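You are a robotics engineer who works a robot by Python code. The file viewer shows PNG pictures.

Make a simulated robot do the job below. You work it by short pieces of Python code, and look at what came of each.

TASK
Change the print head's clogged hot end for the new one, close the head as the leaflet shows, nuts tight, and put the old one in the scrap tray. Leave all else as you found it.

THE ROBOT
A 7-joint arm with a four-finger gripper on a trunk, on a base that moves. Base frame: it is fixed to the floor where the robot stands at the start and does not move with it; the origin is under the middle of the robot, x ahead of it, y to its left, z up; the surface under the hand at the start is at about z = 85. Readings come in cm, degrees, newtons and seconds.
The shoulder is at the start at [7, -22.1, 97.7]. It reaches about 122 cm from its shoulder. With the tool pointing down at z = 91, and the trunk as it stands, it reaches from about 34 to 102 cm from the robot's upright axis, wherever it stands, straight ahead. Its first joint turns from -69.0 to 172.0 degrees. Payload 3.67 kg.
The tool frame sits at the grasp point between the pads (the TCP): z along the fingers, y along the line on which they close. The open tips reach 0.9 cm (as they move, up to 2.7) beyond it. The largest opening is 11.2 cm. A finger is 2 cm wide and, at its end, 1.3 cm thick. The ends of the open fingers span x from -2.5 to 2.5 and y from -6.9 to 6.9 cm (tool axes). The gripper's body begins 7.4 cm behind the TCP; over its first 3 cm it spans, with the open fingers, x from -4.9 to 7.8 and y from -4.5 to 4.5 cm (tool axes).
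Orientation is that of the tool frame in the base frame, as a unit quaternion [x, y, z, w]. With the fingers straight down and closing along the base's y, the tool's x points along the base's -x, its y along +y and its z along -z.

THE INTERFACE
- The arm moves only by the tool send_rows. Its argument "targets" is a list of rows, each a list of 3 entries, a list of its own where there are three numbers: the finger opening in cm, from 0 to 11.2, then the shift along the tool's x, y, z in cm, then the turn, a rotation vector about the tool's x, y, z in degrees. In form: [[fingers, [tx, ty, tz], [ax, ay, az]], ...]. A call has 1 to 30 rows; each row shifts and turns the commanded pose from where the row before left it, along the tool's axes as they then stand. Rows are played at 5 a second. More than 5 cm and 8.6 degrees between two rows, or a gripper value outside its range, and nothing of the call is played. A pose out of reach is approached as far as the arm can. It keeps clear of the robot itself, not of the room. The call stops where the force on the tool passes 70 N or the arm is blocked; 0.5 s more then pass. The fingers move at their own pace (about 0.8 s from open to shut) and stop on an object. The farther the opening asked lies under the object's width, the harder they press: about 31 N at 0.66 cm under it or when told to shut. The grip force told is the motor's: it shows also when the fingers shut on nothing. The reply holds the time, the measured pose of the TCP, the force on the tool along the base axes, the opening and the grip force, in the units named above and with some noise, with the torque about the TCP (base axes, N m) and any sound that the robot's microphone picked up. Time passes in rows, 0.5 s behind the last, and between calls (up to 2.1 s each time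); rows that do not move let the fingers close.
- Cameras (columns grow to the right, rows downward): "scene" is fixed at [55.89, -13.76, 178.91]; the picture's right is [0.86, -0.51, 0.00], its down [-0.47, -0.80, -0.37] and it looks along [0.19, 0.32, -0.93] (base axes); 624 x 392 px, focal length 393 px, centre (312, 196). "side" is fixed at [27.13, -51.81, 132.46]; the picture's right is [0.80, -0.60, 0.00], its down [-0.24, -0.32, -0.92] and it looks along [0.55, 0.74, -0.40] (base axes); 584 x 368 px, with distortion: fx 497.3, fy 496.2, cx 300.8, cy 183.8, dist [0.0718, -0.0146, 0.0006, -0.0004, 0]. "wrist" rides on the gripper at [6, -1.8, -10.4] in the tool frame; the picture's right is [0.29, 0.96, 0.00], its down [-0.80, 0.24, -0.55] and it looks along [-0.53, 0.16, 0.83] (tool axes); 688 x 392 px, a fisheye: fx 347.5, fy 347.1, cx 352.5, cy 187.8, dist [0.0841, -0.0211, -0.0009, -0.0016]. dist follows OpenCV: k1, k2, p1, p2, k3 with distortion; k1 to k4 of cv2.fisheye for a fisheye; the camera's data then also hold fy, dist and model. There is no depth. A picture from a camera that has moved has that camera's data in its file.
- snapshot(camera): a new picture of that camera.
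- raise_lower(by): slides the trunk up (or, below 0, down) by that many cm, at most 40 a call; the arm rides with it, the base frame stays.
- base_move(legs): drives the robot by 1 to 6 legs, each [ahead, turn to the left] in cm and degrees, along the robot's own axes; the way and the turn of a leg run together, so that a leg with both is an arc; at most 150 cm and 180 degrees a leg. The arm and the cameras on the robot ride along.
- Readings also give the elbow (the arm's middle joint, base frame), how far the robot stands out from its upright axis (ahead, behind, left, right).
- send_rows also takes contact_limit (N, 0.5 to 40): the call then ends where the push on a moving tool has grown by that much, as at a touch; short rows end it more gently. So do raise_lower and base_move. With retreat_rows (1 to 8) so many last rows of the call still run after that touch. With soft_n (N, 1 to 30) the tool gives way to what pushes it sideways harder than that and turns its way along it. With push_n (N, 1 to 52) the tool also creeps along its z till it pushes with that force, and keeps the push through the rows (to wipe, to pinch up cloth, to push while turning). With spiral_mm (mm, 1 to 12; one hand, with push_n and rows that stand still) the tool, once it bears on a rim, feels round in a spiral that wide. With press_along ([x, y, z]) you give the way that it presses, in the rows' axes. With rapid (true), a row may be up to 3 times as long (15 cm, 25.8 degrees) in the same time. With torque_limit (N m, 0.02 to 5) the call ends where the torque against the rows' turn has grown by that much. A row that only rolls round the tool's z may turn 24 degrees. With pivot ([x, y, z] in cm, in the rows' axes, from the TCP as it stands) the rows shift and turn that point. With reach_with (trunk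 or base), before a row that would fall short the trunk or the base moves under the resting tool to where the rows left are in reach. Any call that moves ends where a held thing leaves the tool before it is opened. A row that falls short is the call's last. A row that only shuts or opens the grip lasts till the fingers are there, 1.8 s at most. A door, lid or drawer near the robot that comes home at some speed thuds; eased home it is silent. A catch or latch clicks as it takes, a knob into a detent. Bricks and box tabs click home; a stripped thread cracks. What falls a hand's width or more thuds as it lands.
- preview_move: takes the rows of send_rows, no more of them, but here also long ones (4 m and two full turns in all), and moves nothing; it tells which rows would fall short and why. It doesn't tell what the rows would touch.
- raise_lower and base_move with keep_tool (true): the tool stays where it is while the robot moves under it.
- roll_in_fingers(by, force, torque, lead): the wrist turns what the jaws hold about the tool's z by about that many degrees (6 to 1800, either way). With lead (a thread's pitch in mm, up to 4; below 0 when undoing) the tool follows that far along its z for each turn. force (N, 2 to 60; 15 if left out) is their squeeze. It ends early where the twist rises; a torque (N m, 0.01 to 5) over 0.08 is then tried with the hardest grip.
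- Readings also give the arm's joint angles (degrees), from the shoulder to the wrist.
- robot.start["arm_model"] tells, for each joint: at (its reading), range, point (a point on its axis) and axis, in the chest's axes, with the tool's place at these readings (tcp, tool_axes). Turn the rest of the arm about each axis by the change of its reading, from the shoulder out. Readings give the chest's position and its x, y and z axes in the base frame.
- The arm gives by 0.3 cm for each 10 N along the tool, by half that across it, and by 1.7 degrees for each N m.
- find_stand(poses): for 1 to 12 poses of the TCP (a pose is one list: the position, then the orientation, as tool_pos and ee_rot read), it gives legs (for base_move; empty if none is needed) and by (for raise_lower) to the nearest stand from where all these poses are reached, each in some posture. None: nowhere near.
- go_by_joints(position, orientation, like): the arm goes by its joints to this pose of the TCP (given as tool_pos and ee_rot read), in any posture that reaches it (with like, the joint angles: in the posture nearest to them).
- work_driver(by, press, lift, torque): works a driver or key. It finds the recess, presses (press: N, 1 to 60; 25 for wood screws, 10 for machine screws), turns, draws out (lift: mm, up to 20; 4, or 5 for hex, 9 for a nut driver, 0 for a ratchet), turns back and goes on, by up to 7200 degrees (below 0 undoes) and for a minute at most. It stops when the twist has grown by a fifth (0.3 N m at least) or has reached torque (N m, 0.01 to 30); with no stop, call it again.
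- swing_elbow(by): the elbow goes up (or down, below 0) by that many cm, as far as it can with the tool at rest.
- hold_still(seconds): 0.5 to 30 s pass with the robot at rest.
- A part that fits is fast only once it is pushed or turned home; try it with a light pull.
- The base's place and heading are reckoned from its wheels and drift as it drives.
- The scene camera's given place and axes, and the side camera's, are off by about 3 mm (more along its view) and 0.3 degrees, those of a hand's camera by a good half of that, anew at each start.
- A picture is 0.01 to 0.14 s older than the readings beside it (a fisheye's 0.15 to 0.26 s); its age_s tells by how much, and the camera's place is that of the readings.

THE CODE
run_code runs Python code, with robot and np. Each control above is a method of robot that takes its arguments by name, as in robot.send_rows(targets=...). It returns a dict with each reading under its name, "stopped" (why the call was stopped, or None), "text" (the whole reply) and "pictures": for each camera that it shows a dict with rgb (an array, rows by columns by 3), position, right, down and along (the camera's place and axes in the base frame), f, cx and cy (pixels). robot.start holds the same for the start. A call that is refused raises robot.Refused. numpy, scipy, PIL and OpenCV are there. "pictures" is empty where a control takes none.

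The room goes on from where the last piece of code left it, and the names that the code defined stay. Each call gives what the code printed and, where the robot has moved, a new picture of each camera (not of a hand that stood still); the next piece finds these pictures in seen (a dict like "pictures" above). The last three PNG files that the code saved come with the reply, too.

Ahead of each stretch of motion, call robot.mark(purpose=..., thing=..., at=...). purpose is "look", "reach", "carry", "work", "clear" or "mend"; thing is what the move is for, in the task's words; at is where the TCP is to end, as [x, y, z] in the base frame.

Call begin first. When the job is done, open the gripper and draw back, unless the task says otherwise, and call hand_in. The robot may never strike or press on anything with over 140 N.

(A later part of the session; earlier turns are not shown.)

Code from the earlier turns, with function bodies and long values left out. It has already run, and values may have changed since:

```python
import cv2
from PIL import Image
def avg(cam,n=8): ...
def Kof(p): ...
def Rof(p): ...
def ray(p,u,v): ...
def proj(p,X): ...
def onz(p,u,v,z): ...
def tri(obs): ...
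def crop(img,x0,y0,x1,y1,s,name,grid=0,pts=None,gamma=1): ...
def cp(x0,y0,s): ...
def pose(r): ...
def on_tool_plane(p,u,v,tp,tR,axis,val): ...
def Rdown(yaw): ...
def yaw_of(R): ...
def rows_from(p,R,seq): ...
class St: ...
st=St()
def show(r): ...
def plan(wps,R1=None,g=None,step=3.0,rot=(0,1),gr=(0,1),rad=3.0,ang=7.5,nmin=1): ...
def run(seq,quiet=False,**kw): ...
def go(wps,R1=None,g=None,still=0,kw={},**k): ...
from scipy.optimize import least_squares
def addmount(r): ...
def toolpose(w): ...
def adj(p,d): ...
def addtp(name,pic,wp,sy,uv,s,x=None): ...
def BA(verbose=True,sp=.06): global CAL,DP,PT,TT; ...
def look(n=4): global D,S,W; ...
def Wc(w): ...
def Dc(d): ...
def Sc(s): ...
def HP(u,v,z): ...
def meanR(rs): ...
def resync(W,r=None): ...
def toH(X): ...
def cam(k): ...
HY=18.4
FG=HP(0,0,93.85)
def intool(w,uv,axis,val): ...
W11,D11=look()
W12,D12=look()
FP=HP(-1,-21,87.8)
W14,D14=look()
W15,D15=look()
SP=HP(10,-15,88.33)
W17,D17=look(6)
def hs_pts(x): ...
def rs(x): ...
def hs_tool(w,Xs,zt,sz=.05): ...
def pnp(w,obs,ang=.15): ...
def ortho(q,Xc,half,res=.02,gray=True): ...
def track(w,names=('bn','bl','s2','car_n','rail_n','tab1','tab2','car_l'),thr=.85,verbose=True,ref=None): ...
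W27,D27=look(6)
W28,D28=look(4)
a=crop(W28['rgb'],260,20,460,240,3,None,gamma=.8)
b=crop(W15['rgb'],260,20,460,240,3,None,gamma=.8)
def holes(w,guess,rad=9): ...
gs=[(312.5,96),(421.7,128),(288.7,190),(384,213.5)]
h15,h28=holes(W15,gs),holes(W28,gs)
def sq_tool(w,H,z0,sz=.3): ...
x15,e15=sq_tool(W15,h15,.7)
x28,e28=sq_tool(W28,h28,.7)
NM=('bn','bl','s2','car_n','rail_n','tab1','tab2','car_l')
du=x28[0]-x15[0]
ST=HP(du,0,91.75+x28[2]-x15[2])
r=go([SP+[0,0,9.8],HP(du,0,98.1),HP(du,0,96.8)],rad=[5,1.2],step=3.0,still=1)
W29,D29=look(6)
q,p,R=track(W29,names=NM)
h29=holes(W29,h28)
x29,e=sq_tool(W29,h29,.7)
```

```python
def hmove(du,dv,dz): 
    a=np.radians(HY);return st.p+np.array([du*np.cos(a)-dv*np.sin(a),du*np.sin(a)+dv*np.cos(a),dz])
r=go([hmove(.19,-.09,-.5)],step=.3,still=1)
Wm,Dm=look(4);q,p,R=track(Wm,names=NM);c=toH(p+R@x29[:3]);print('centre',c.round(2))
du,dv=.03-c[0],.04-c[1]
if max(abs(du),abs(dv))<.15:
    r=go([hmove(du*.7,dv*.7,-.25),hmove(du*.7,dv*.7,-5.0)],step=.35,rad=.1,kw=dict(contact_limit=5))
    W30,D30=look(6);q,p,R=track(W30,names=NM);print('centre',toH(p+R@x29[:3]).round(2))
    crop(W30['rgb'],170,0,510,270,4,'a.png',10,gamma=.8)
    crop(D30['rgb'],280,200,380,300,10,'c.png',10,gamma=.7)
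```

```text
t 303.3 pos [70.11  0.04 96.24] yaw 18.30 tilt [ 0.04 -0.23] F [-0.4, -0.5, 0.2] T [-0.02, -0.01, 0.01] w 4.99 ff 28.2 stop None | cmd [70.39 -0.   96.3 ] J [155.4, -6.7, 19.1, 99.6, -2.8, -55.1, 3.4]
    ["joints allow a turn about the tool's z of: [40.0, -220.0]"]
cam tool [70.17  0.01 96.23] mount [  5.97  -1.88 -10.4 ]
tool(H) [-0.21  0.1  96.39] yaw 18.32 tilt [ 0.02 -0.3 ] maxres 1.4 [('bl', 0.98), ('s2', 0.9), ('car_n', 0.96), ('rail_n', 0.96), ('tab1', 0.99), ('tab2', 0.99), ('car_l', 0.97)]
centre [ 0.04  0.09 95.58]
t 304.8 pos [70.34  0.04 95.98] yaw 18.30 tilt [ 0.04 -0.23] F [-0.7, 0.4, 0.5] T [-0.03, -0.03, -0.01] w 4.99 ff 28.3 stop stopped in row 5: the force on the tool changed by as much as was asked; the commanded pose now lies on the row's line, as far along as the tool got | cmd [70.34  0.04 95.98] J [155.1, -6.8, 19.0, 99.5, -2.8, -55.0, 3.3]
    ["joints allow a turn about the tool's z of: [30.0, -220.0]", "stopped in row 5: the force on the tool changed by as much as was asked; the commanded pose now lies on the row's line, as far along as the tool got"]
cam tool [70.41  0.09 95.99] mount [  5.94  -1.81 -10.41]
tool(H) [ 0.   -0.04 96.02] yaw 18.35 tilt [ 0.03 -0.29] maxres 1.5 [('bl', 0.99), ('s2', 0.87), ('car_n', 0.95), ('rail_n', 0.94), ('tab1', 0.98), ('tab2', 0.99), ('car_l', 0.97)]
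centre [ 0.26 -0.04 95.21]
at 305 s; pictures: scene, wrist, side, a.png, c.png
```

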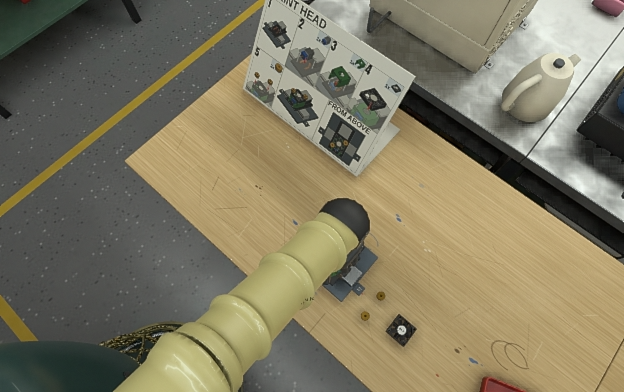

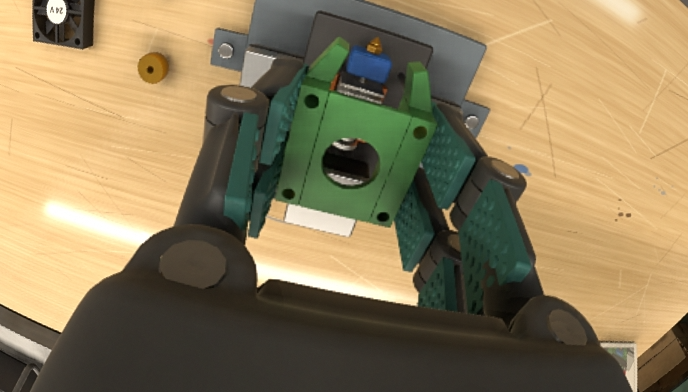

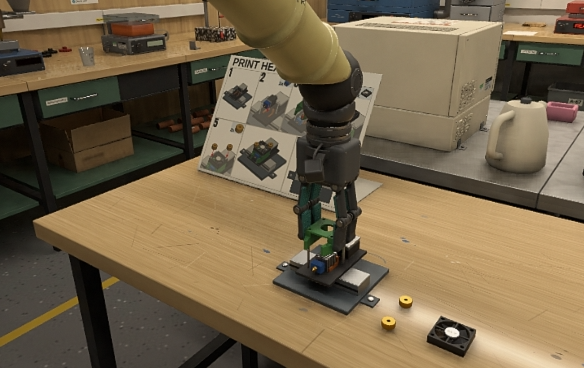

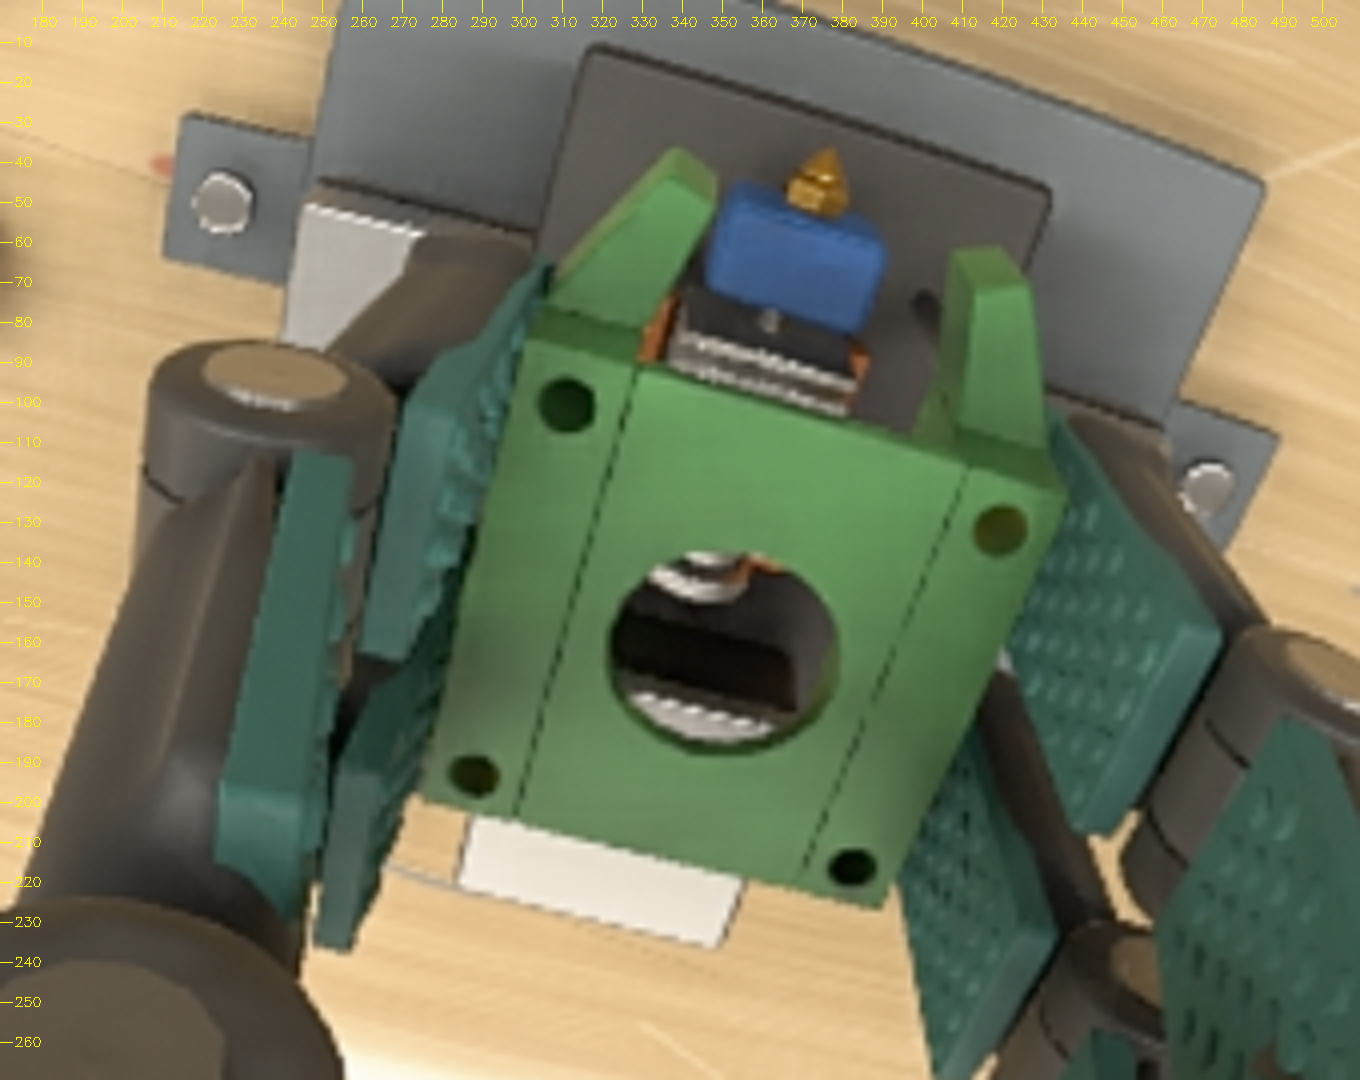

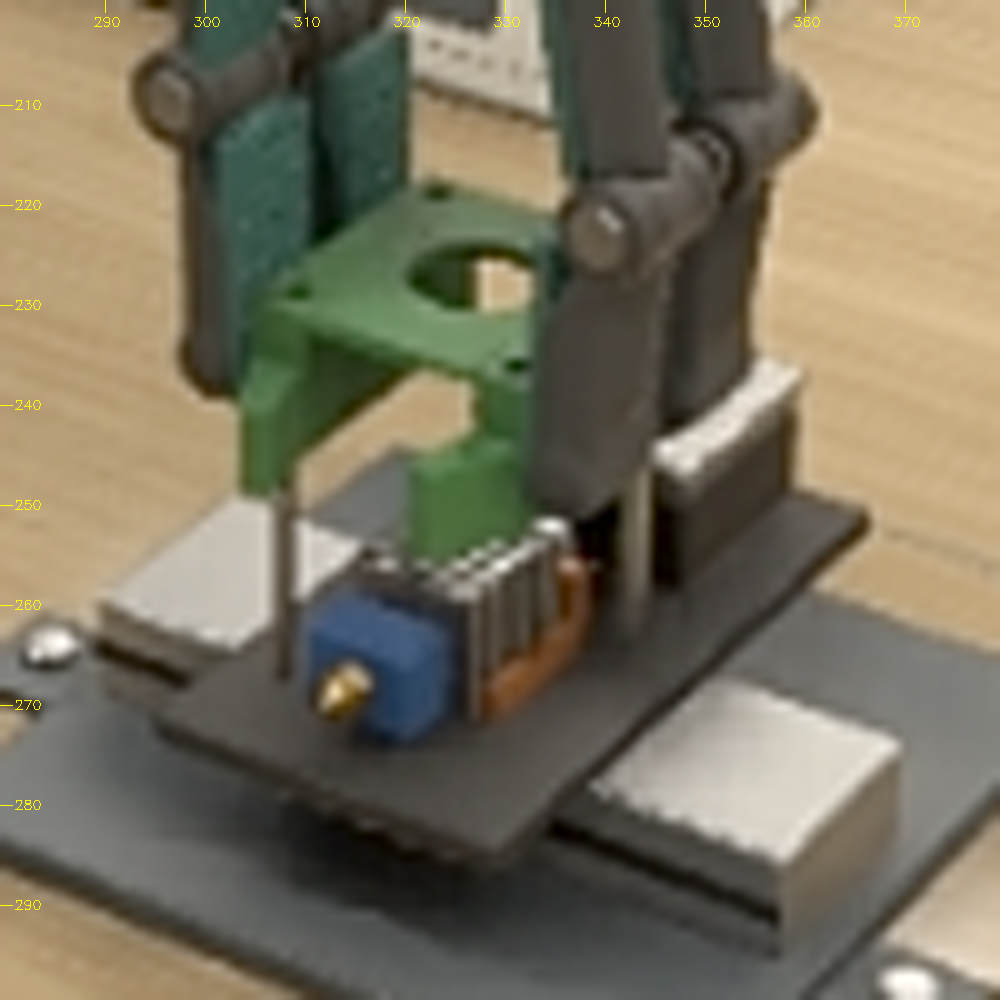

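```python
st.p=HP(0,-.125,96.0)
r=go([hmove(-.2,.07,.12)],step=.2,still=2)
Wm,Dm=look(4);q,p,R=track(Wm,names=NM);c=toH(p+R@x29[:3]);print('centre',c.round(2))
```

```text
t 305.7 pos [70.02 -0.06 96.11] yaw 18.30 tilt [ 0.04 -0.23] F [-0.1, -0.1, 0.0] T [-0.01, 0.02, 0.02] w 4.99 ff 27.8 stop None | cmd [70.19 -0.04 96.12] J [155.3, -6.7, 19.1, 99.8, -2.8, -54.9, 3.3]
    ['mean force: [-0.15, 0.29, -0.18]', "joints allow a turn about the tool's z of: [30.0, -220.0]"]
cam tool [70.15 -0.01 96.03] mount [  5.89  -1.83 -10.32]
tool(H) [-0.28 -0.04 96.06] yaw 18.3 tilt [ 0.02 -0.24] maxres 1.3 [('bl', 0.98), ('s2', 0.91), ('car_n', 0.95), ('rail_n', 0.95), ('tab1', 0.99), ('tab2', 0.99), ('car_l', 0.97)]
centre [-0.02 -0.04 95.25]
at 306 s; pictures: scene, wrist, side
```

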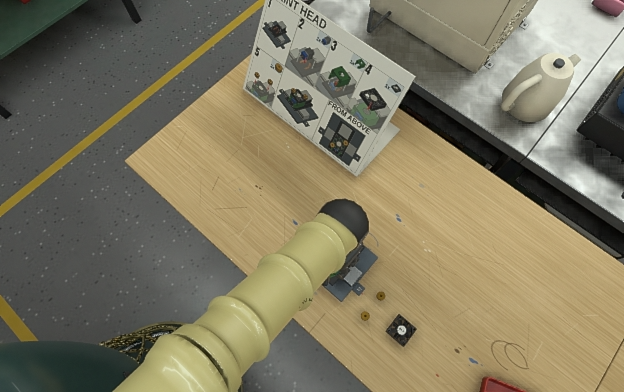

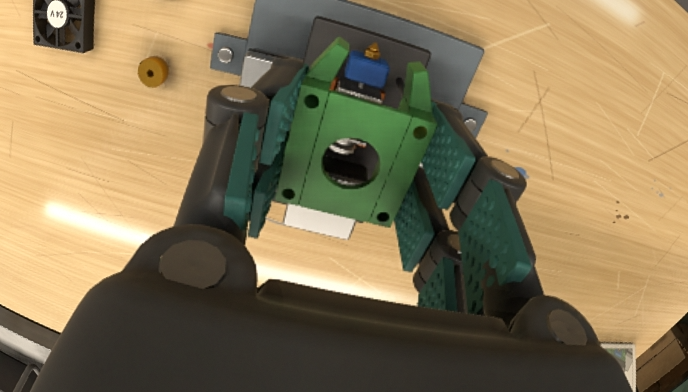

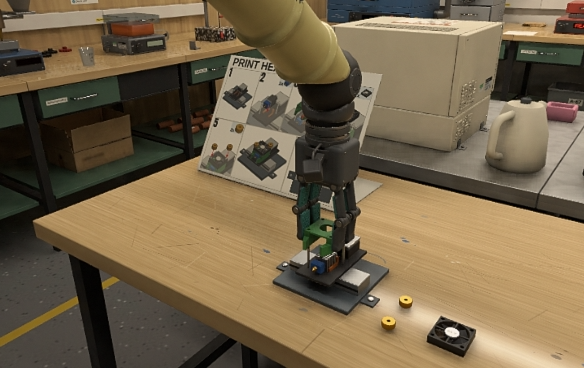

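```python
p_=st.p.copy()
r=go([hmove(.02,.05,-.2),hmove(.02,.05,-4.8)],step=.35,rad=.1,kw=dict(contact_limit=7))
W31,D31=look(6);q,p,R=track(W31,names=NM);print('centre',toH(p+R@x29[:3]).round(2))
crop(W31['rgb'],170,0,510,270,4,'a.png',10,gamma=.8)
crop(D31['rgb'],280,200,380,300,10,'c.png',10,gamma=.7)
```

```text
t 307.8 pos [70.27  0.18 95.05] yaw 18.30 tilt [-0.08 -0.24] F [-1.1, -0.6, -0.7] T [0.02, 0.05, -0.03] w 4.99 ff 28.0 stop stopped in row 8: the force on the tool changed by as much as was asked; the commanded pose now lies on the row's line, as far along as the tool got | cmd [70.27  0.18 95.05] J [154.7, -6.9, 18.9, 100.1, -2.8, -54.0, 3.4]
    ["joints allow a turn about the tool's z of: [30.0, -220.0]", "stopped in row 8: the force on the tool changed by as much as was asked; the commanded pose now lies on the row's line, as far along as the tool got"]
cam tool [70.23 -0.09 95.01] mount [  6.14  -2.05 -10.37]
tool(H) [-0.18 -0.04 95.07] yaw 18.26 tilt [-0.09 -0.36] maxres 0.9 [('bl', 0.98), ('s2', 0.91), ('car_n', 0.95), ('rail_n', 0.96), ('tab1', 0.99), ('tab2', 0.99), ('car_l', 0.98)]
centre [ 0.07 -0.04 94.26]
at 308 s; pictures: scene, wrist, side, a.png, c.png
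```

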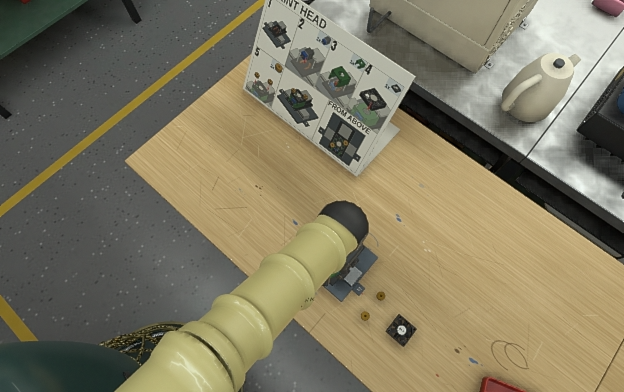

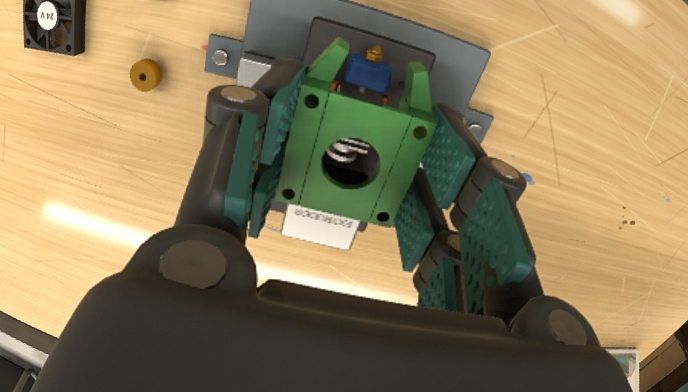

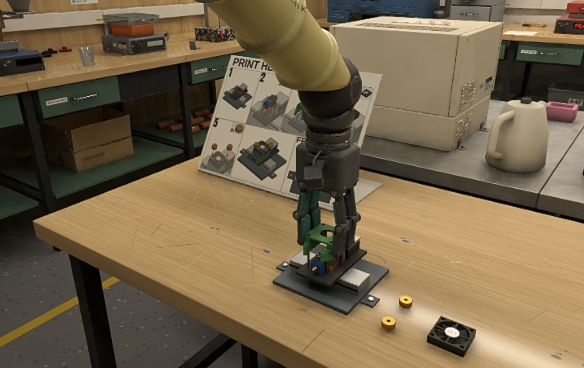

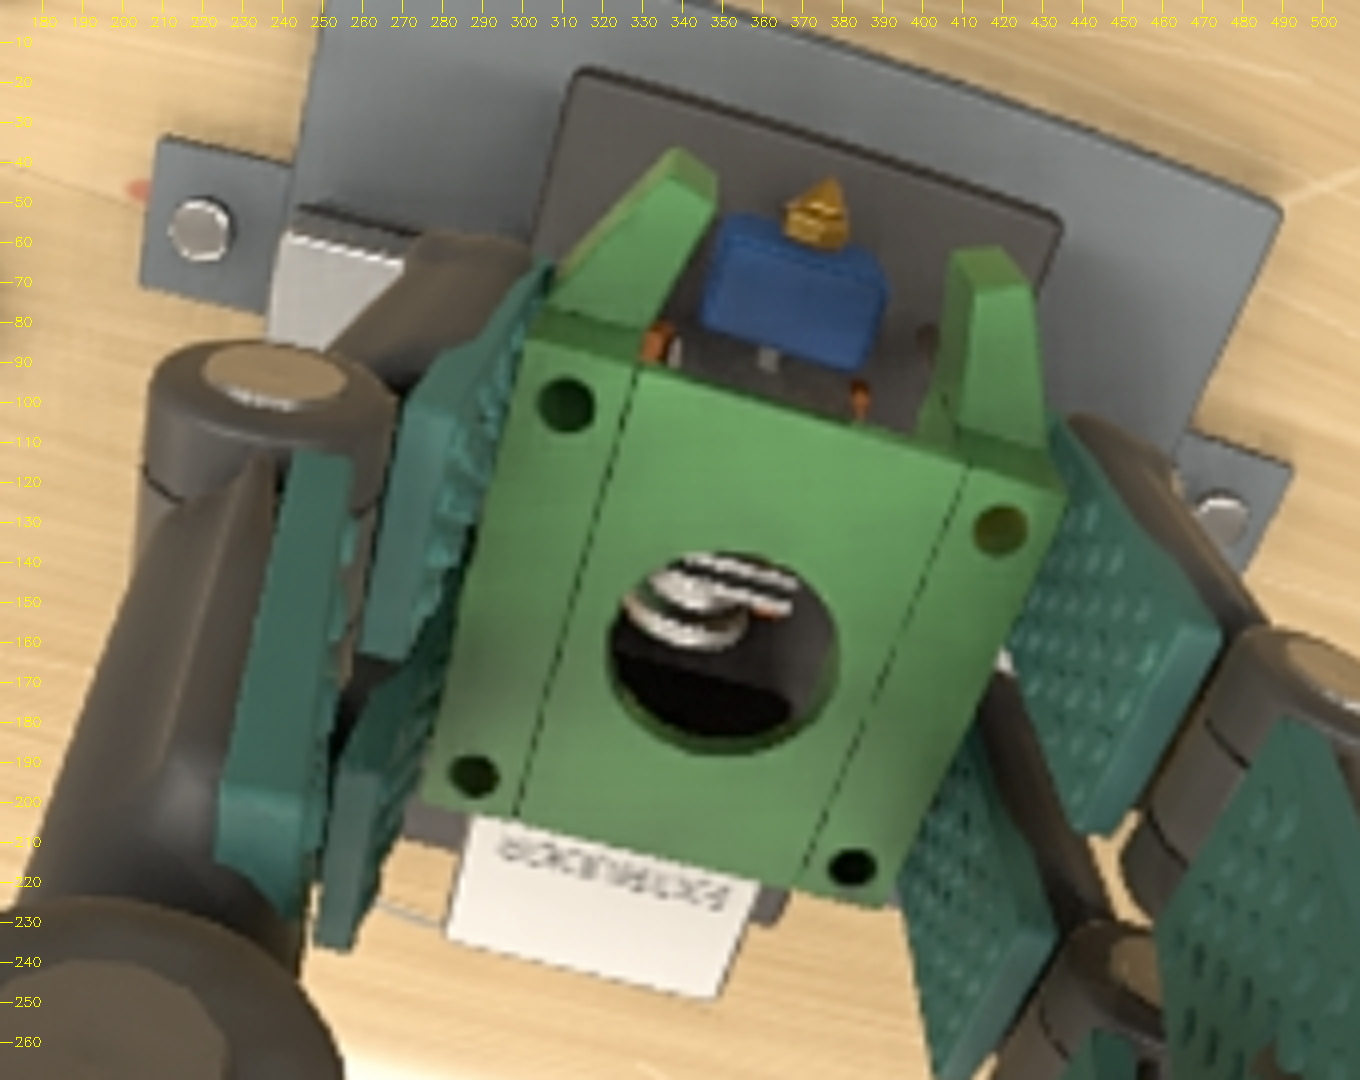

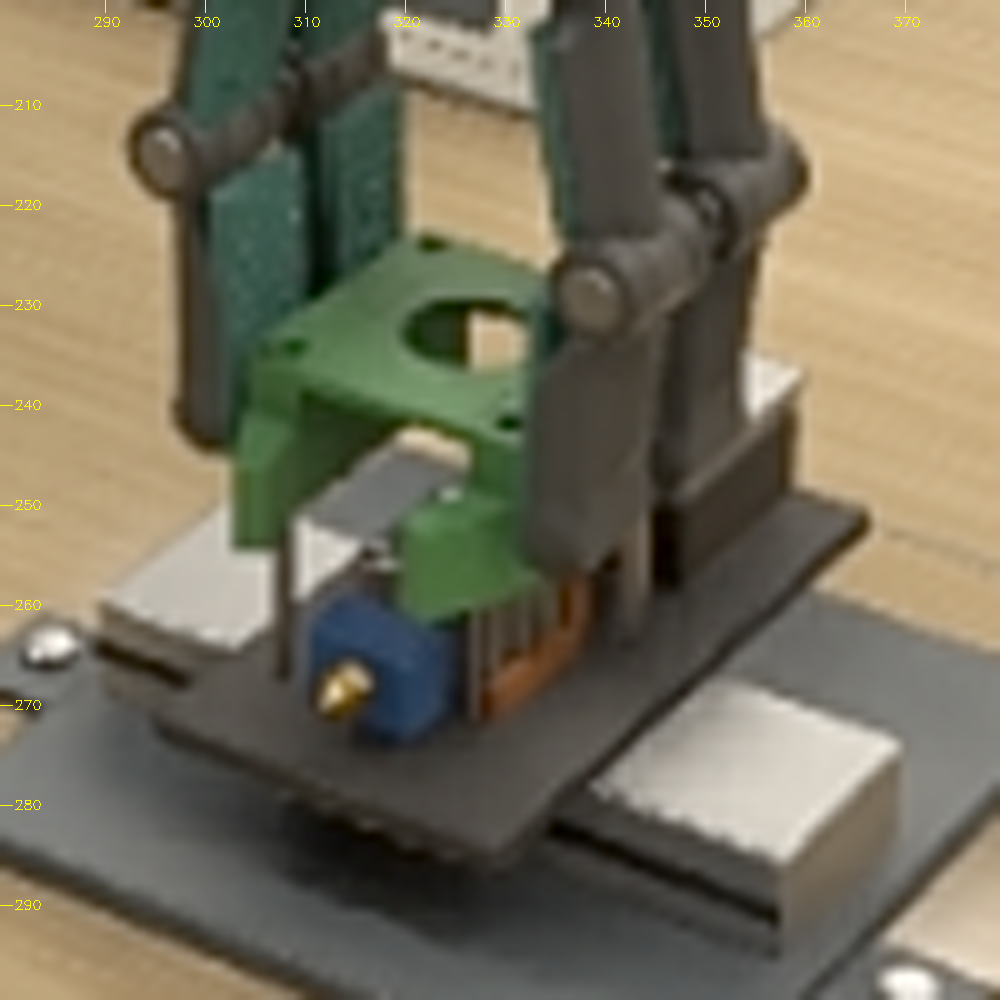

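```python
st.p=np.r_[hmove(0,0,0)[:2]*0+HP(-.18,-.005,0)[:2],95.05]
r=go([hmove(-.07,.05,-.1),hmove(-.07,.05,-3.8)],step=.3,rad=.05,kw=dict(contact_limit=8))
W32,D32=look(6);q,p,R=track(W32,names=NM);print('centre',toH(p+R@x29[:3]).round(2))
crop(W32['rgb'],170,0,510,270,4,'a.png',10,gamma=.8)
crop(D32['rgb'],280,200,380,300,10,'c.png',10,gamma=.7)
```

```text
t 312.0 pos [70.07  0.03 91.68] yaw 18.30 tilt [ 0.04 -0.23] F [0.3, 0.1, 1.0] T [-0.01, 0.02, 0.02] w 4.99 ff 28.0 stop stopped in row 18: the force on the tool changed by as much as was asked; the commanded pose now lies on the row's line, as far along as the tool got | cmd [70.07  0.03 91.68] J [152.9, -7.6, 18.7, 101.7, -2.9, -50.4, 3.6]
    ["joints allow a turn about the tool's z of: [30.0, -220.0]", "stopped in row 18: the force on the tool changed by as much as was asked; the commanded pose now lies on the row's line, as far along as the tool got"]
cam tool [70.02  0.06 91.65] mount [  6.06  -1.77 -10.37]
tool(H) [-0.29  0.05 91.72] yaw 18.35 tilt [ 0.02 -0.21] maxres 1.2 [('bl', 0.98), ('s2', 0.88), ('car_n', 0.93), ('tab1', 0.98), ('tab2', 0.99), ('car_l', 0.96)]
centre [-0.03  0.05 90.91]
at 312 s; pictures: scene, wrist, side, a.png, c.png
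```

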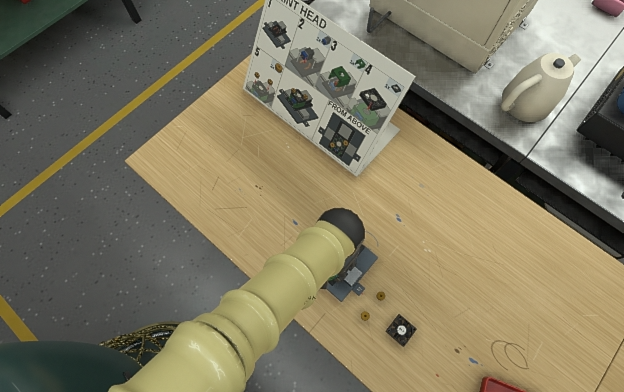

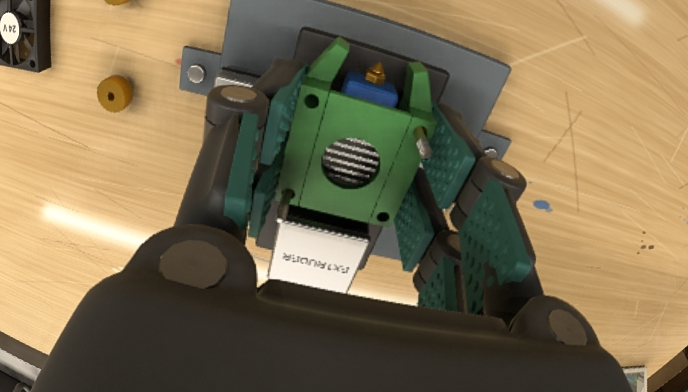

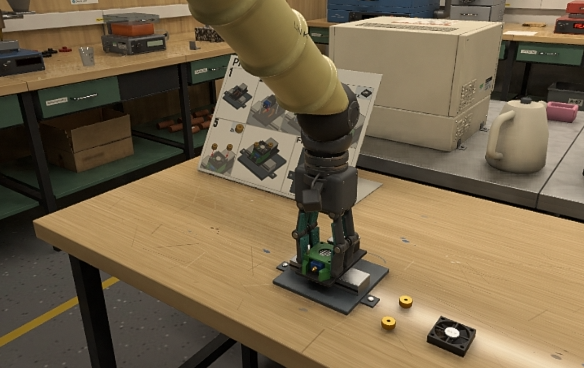

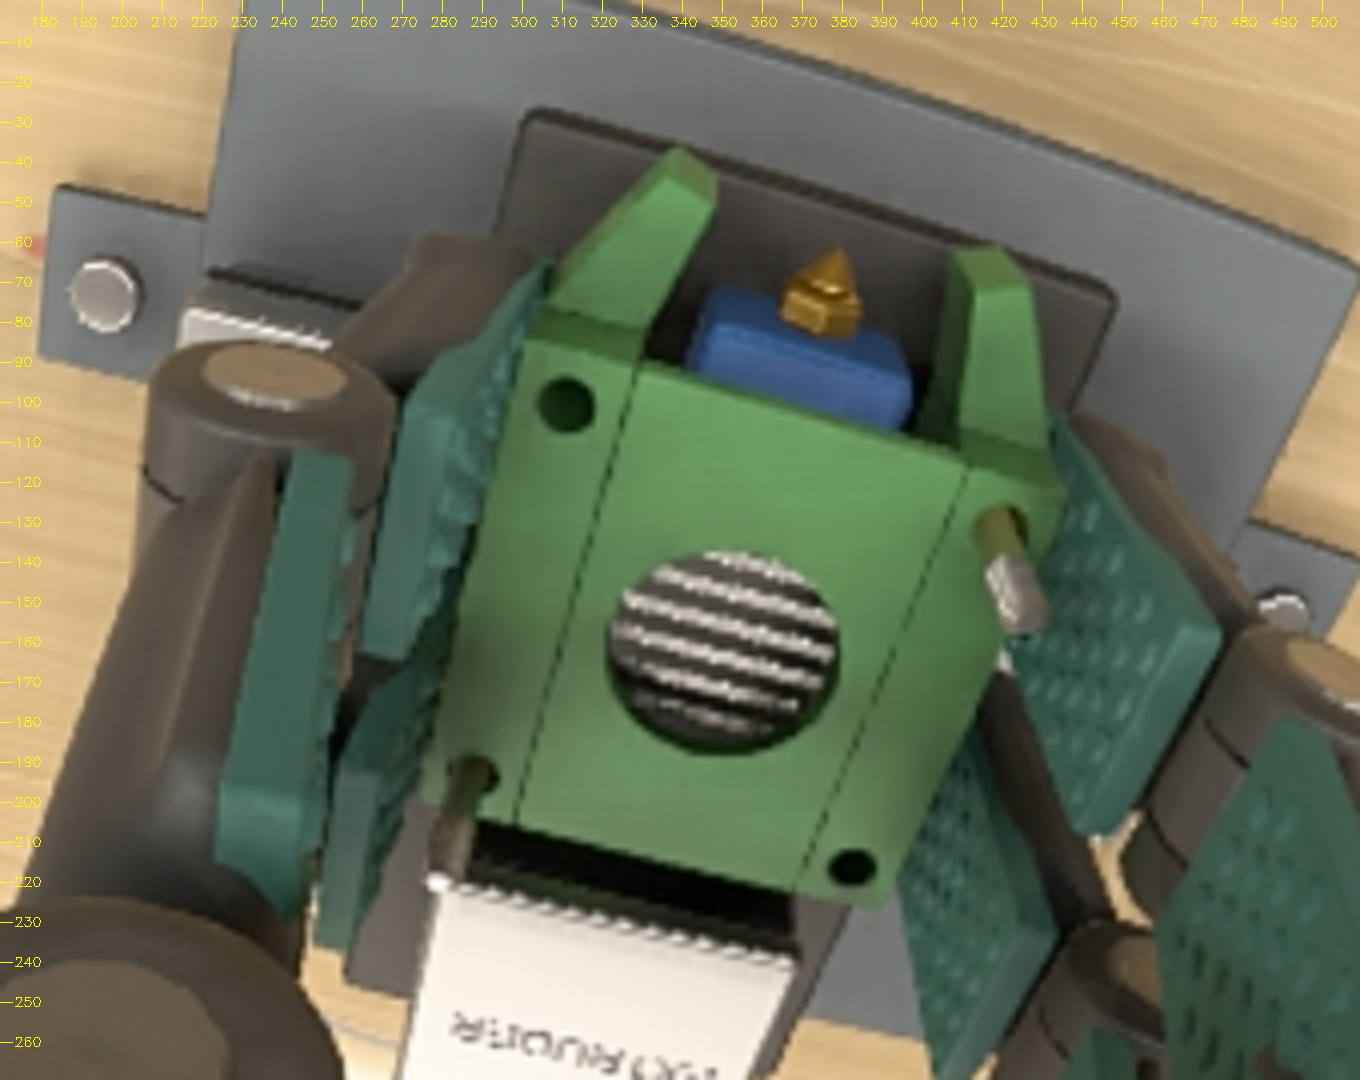

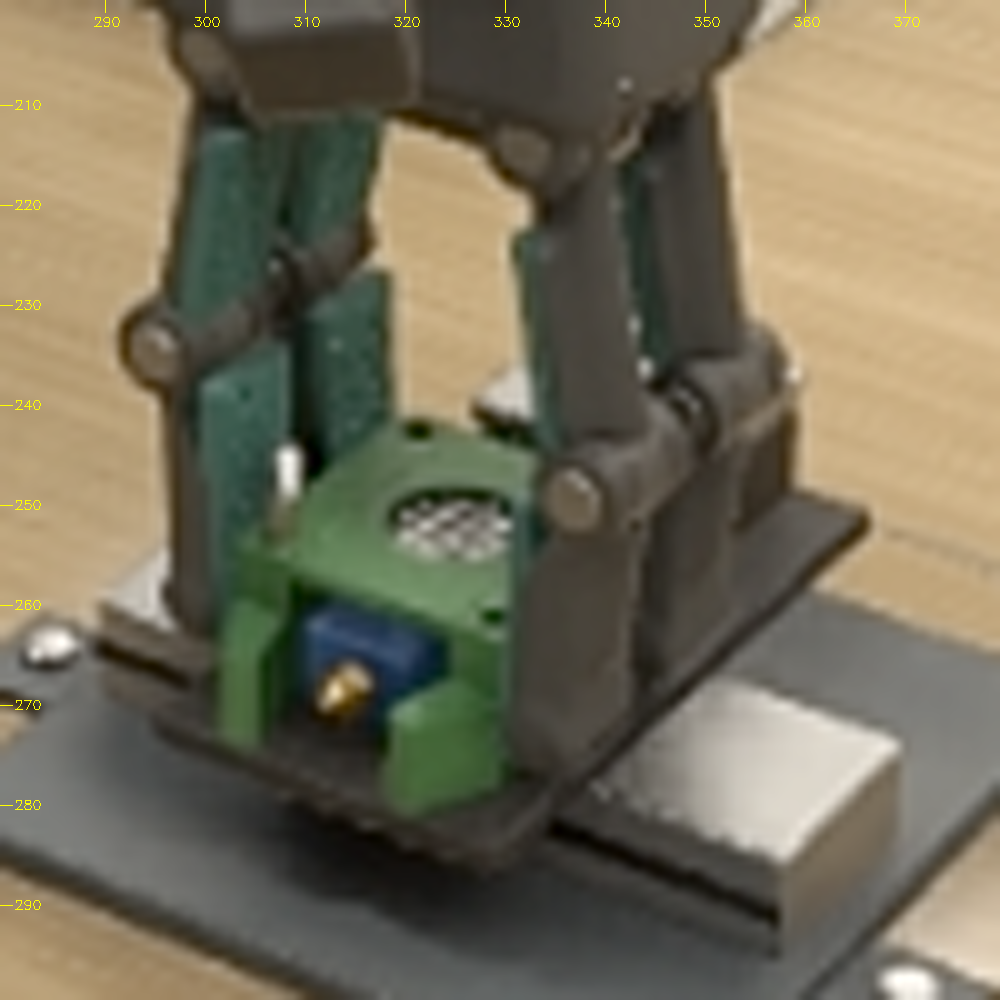

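```python
st.p=HP(-.27,.05,91.7)
robot.mark(purpose='clear',thing='green shroud',at=list(st.p+[0,0,4]))
r=run([(st.p,st.R,6.2)]*2,quiet=True)
robot.mark(purpose='reach',thing='fan',at=list(FP))
r=go([st.p+[0,0,6.3],HP(-1,-21,97.2),HP(-1,-21,89.6)],rad=[2.4,5],step=3.0)
r=go([FP],step=.7,kw=dict(contact_limit=5))
if not r['stopped']: r=run([(st.p,st.R,4.0)]*2)
W33,D33=look(4)
a=crop(W33['rgb'],260,40,460,240,3,None,gamma=.8);b=crop(W12['rgb'],260,40,460,240,3,None,gamma=.8)
Image.fromarray(np.hstack([a,b])).save('a.png')
crop(D33['rgb'],292,225,368,292,12,'c.png',10,gamma=.7)
```

```text
t 316.0 pos [ 75.98 -20.1   89.67] yaw 18.30 tilt [-0.08 -0.24] F [-0.8, 0.3, 1.0] T [-0.02, 0.0, 0.0] w 6.23 ff 0.1 stop None | cmd [ 76.04 -20.16  89.6 ] J [148.3, 5.1, 7.3, 99.0, -11.0, -50.4, -7.7]
    ["joints allow a turn about the tool's z of: [90.0, -200.0]"]
t 317.3 pos [ 76.04 -20.1   87.82] yaw 18.30 tilt [-0.08 -0.24] F [0.3, 0.2, -0.1] T [-0.02, 0.0, 0.02] w 6.23 ff 0.0 stop None | cmd [ 76.04 -20.16  87.8 ] J [147.1, 5.0, 7.1, 99.6, -11.1, -48.7, -7.7]
    ["joints allow a turn about the tool's z of: [90.0, -200.0]"]
t 318.0 pos [ 76.06 -20.13  87.79] yaw 18.30 tilt [-0.08 -0.24] F [0.0, 0.3, -0.1] T [0.0, 0.03, 0.03] w 5.0 ff 27.2 stop None | cmd [ 76.04 -20.16  87.8 ] J [147.0, 5.1, 7.1, 99.5, -11.1, -48.7, -7.7]
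    ['mean force: [-0.27, -0.25, 0.35]', "joints allow a turn about the tool's z of: [90.0, -200.0]"]
cam tool [ 76.15 -20.17  87.71] mount [  5.97  -1.89 -10.32]
at 318 s; pictures: scene, wrist, side, a.png, c.png
```

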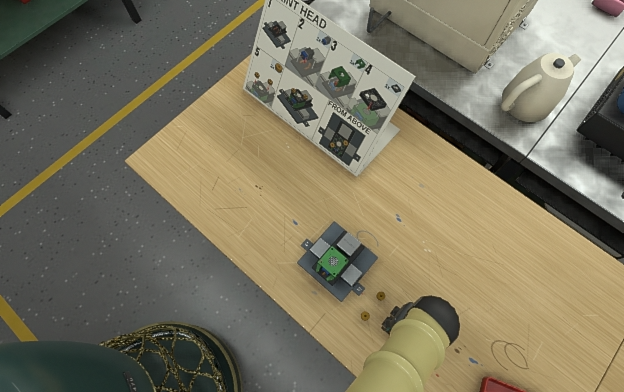

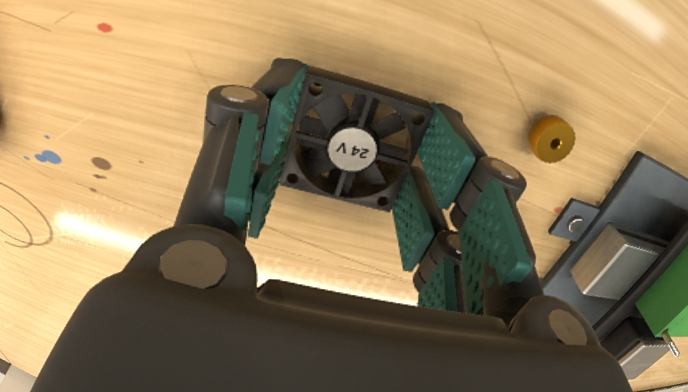

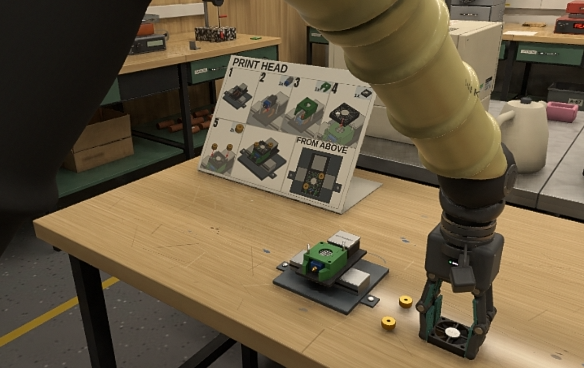

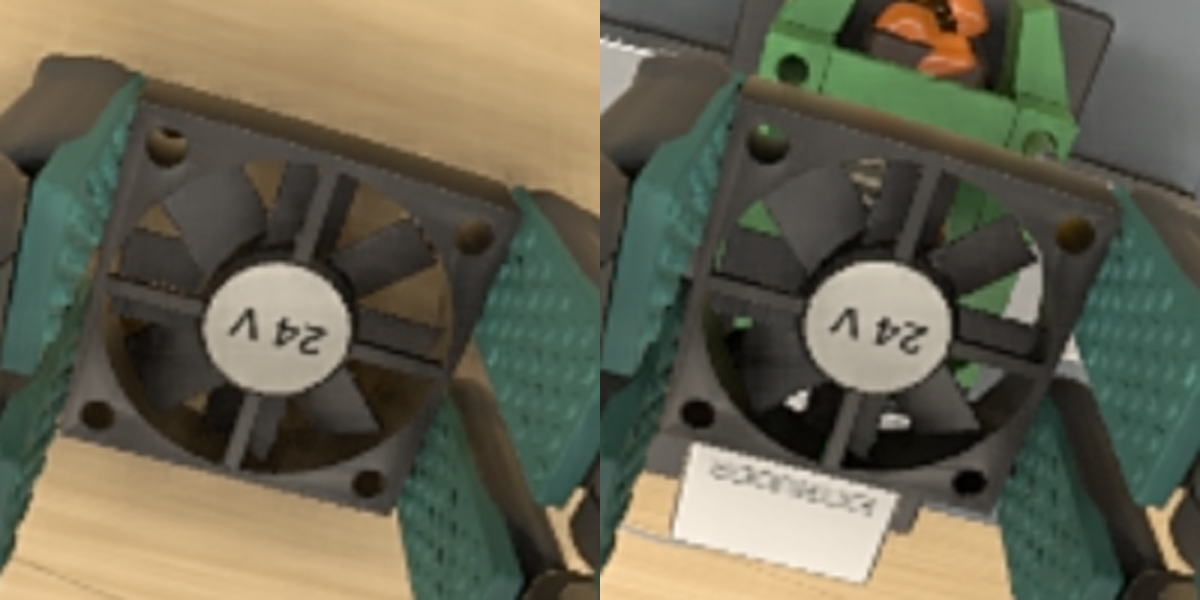

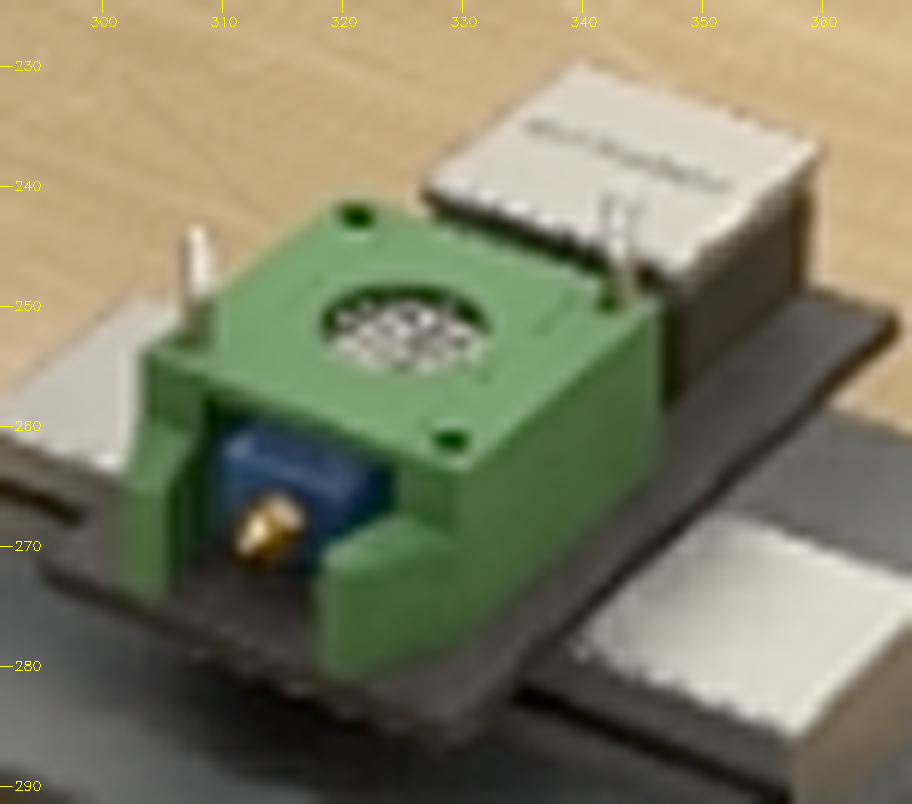

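```python
q,p11,R=track(W11,names=NM);h11=toH(p11)
robot.mark(purpose='carry',thing='fan',at=list(FG))
r=go([FP+[0,0,9.6],HP(h11[0]-.02,h11[1]-.04,97.4),HP(h11[0]-.02,h11[1]-.04,96.0)],rad=[5,1.3],step=3.0,still=2)
W34,D34=look(4);q,p,R=track(W34,names=NM);print(toH(p)-h11)
crop(D34['rgb'],280,200,380,300,10,'c.png',10,gamma=.7)
```

```text
tool(H) [-0.01  0.03 93.81] yaw 18.44 tilt [-0.22 -0.08] maxres 1.2 [('bl', 0.98), ('s2', 0.89), ('car_n', 0.94), ('rail_n', 0.95), ('tab1', 0.99), ('tab2', 0.99), ('car_l', 0.96)]
t 321.3 pos [70.37  0.24 96.14] yaw 18.30 tilt [ 0.04 -0.23] F [-0.4, 0.3, 0.3] T [0.02, -0.04, -0.01] w 5.0 ff 27.8 stop None | cmd [70.33  0.06 96.  ] J [155.2, -7.2, 18.8, 99.4, -2.2, -55.1, 3.0]
    ['mean force: [0.04, 0.22, -0.42]', "joints allow a turn about the tool's z of: [30.0, -220.0]"]
cam tool [70.3   0.11 96.03] mount [  6.11  -1.94 -10.3 ]
tool(H) [-0.01  0.16 96.04] yaw 18.34 tilt [-0.02 -0.3 ] maxres 1.5 [('bl', 0.98), ('s2', 0.9), ('car_n', 0.93), ('rail_n', 0.94), ('tab1', 0.99), ('tab2', 0.98), ('car_l', 0.96)]
[0.00887751 0.12902835 2.22747932]
at 321 s; pictures: scene, wrist, side, c.png
```

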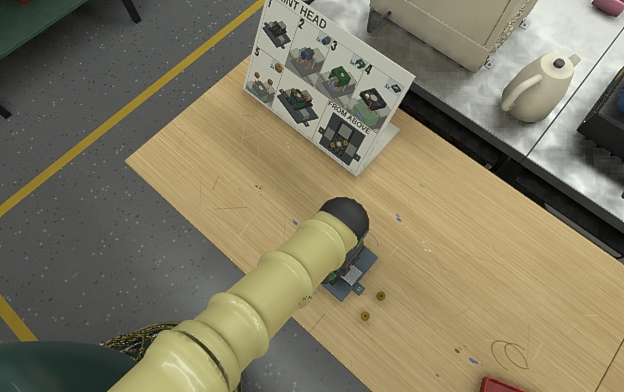

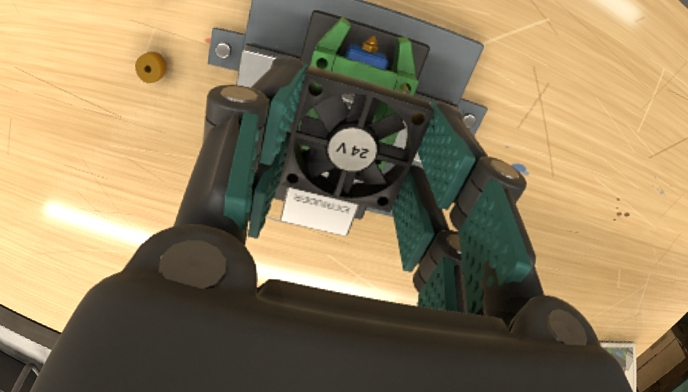

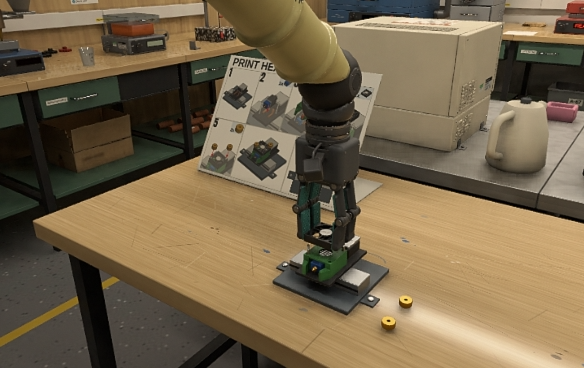

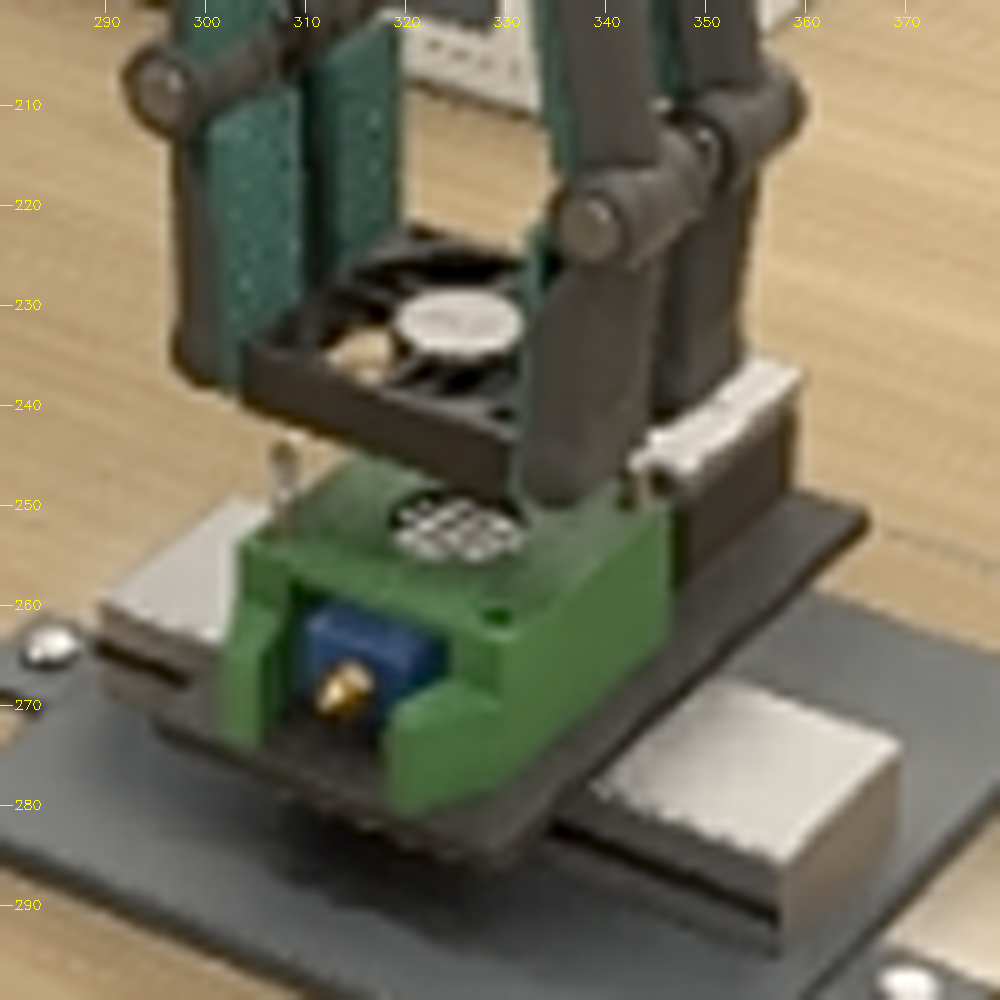

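```python
p_=hmove(-.04,-.08,0)
r=go([hmove(-.04,-.08,-.25),hmove(-.04,-.08,-2.7)],step=.3,rad=.1,kw=dict(contact_limit=7))
W35,D35=look(4);q,p,R=track(W35,names=NM);print(toH(p)-h11)
crop(W35['rgb'],230,30,490,260,4,'a.png',10,gamma=.8)
crop(D35['rgb'],280,200,380,300,10,'c.png',10,gamma=.7)
```

```text
t 324.3 pos [70.16  0.04 93.88] yaw 18.30 tilt [ 0.04 -0.23] F [0.6, 0.8, 1.1] T [0.03, -0.07, -0.05] w 5.0 ff 27.6 stop stopped in row 12: the force on the tool changed by as much as was asked; the commanded pose now lies on the row's line, as far along as the tool got | cmd [70.16  0.04 93.88] J [154.0, -7.5, 18.6, 100.6, -2.3, -52.7, 3.0]
    ["joints allow a turn about the tool's z of: [30.0, -220.0]", "stopped in row 12: the force on the tool changed by as much as was asked; the commanded pose now lies on the row's line, as far along as the tool got"]
cam tool [70.17  0.04 93.83] mount [  6.    -1.84 -10.36]
tool(H) [-0.12 -0.02 93.8 ] yaw 18.31 tilt [-0.03 -0.26] maxres 1.5 [('bl', 0.98), ('s2', 0.89), ('car_n', 0.93), ('rail_n', 0.96), ('tab1', 0.99), ('tab2', 0.99), ('car_l', 0.95)]
[-0.10555494 -0.04929773 -0.01436629]
at 324 s; pictures: scene, wrist, side, a.png, c.png
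```

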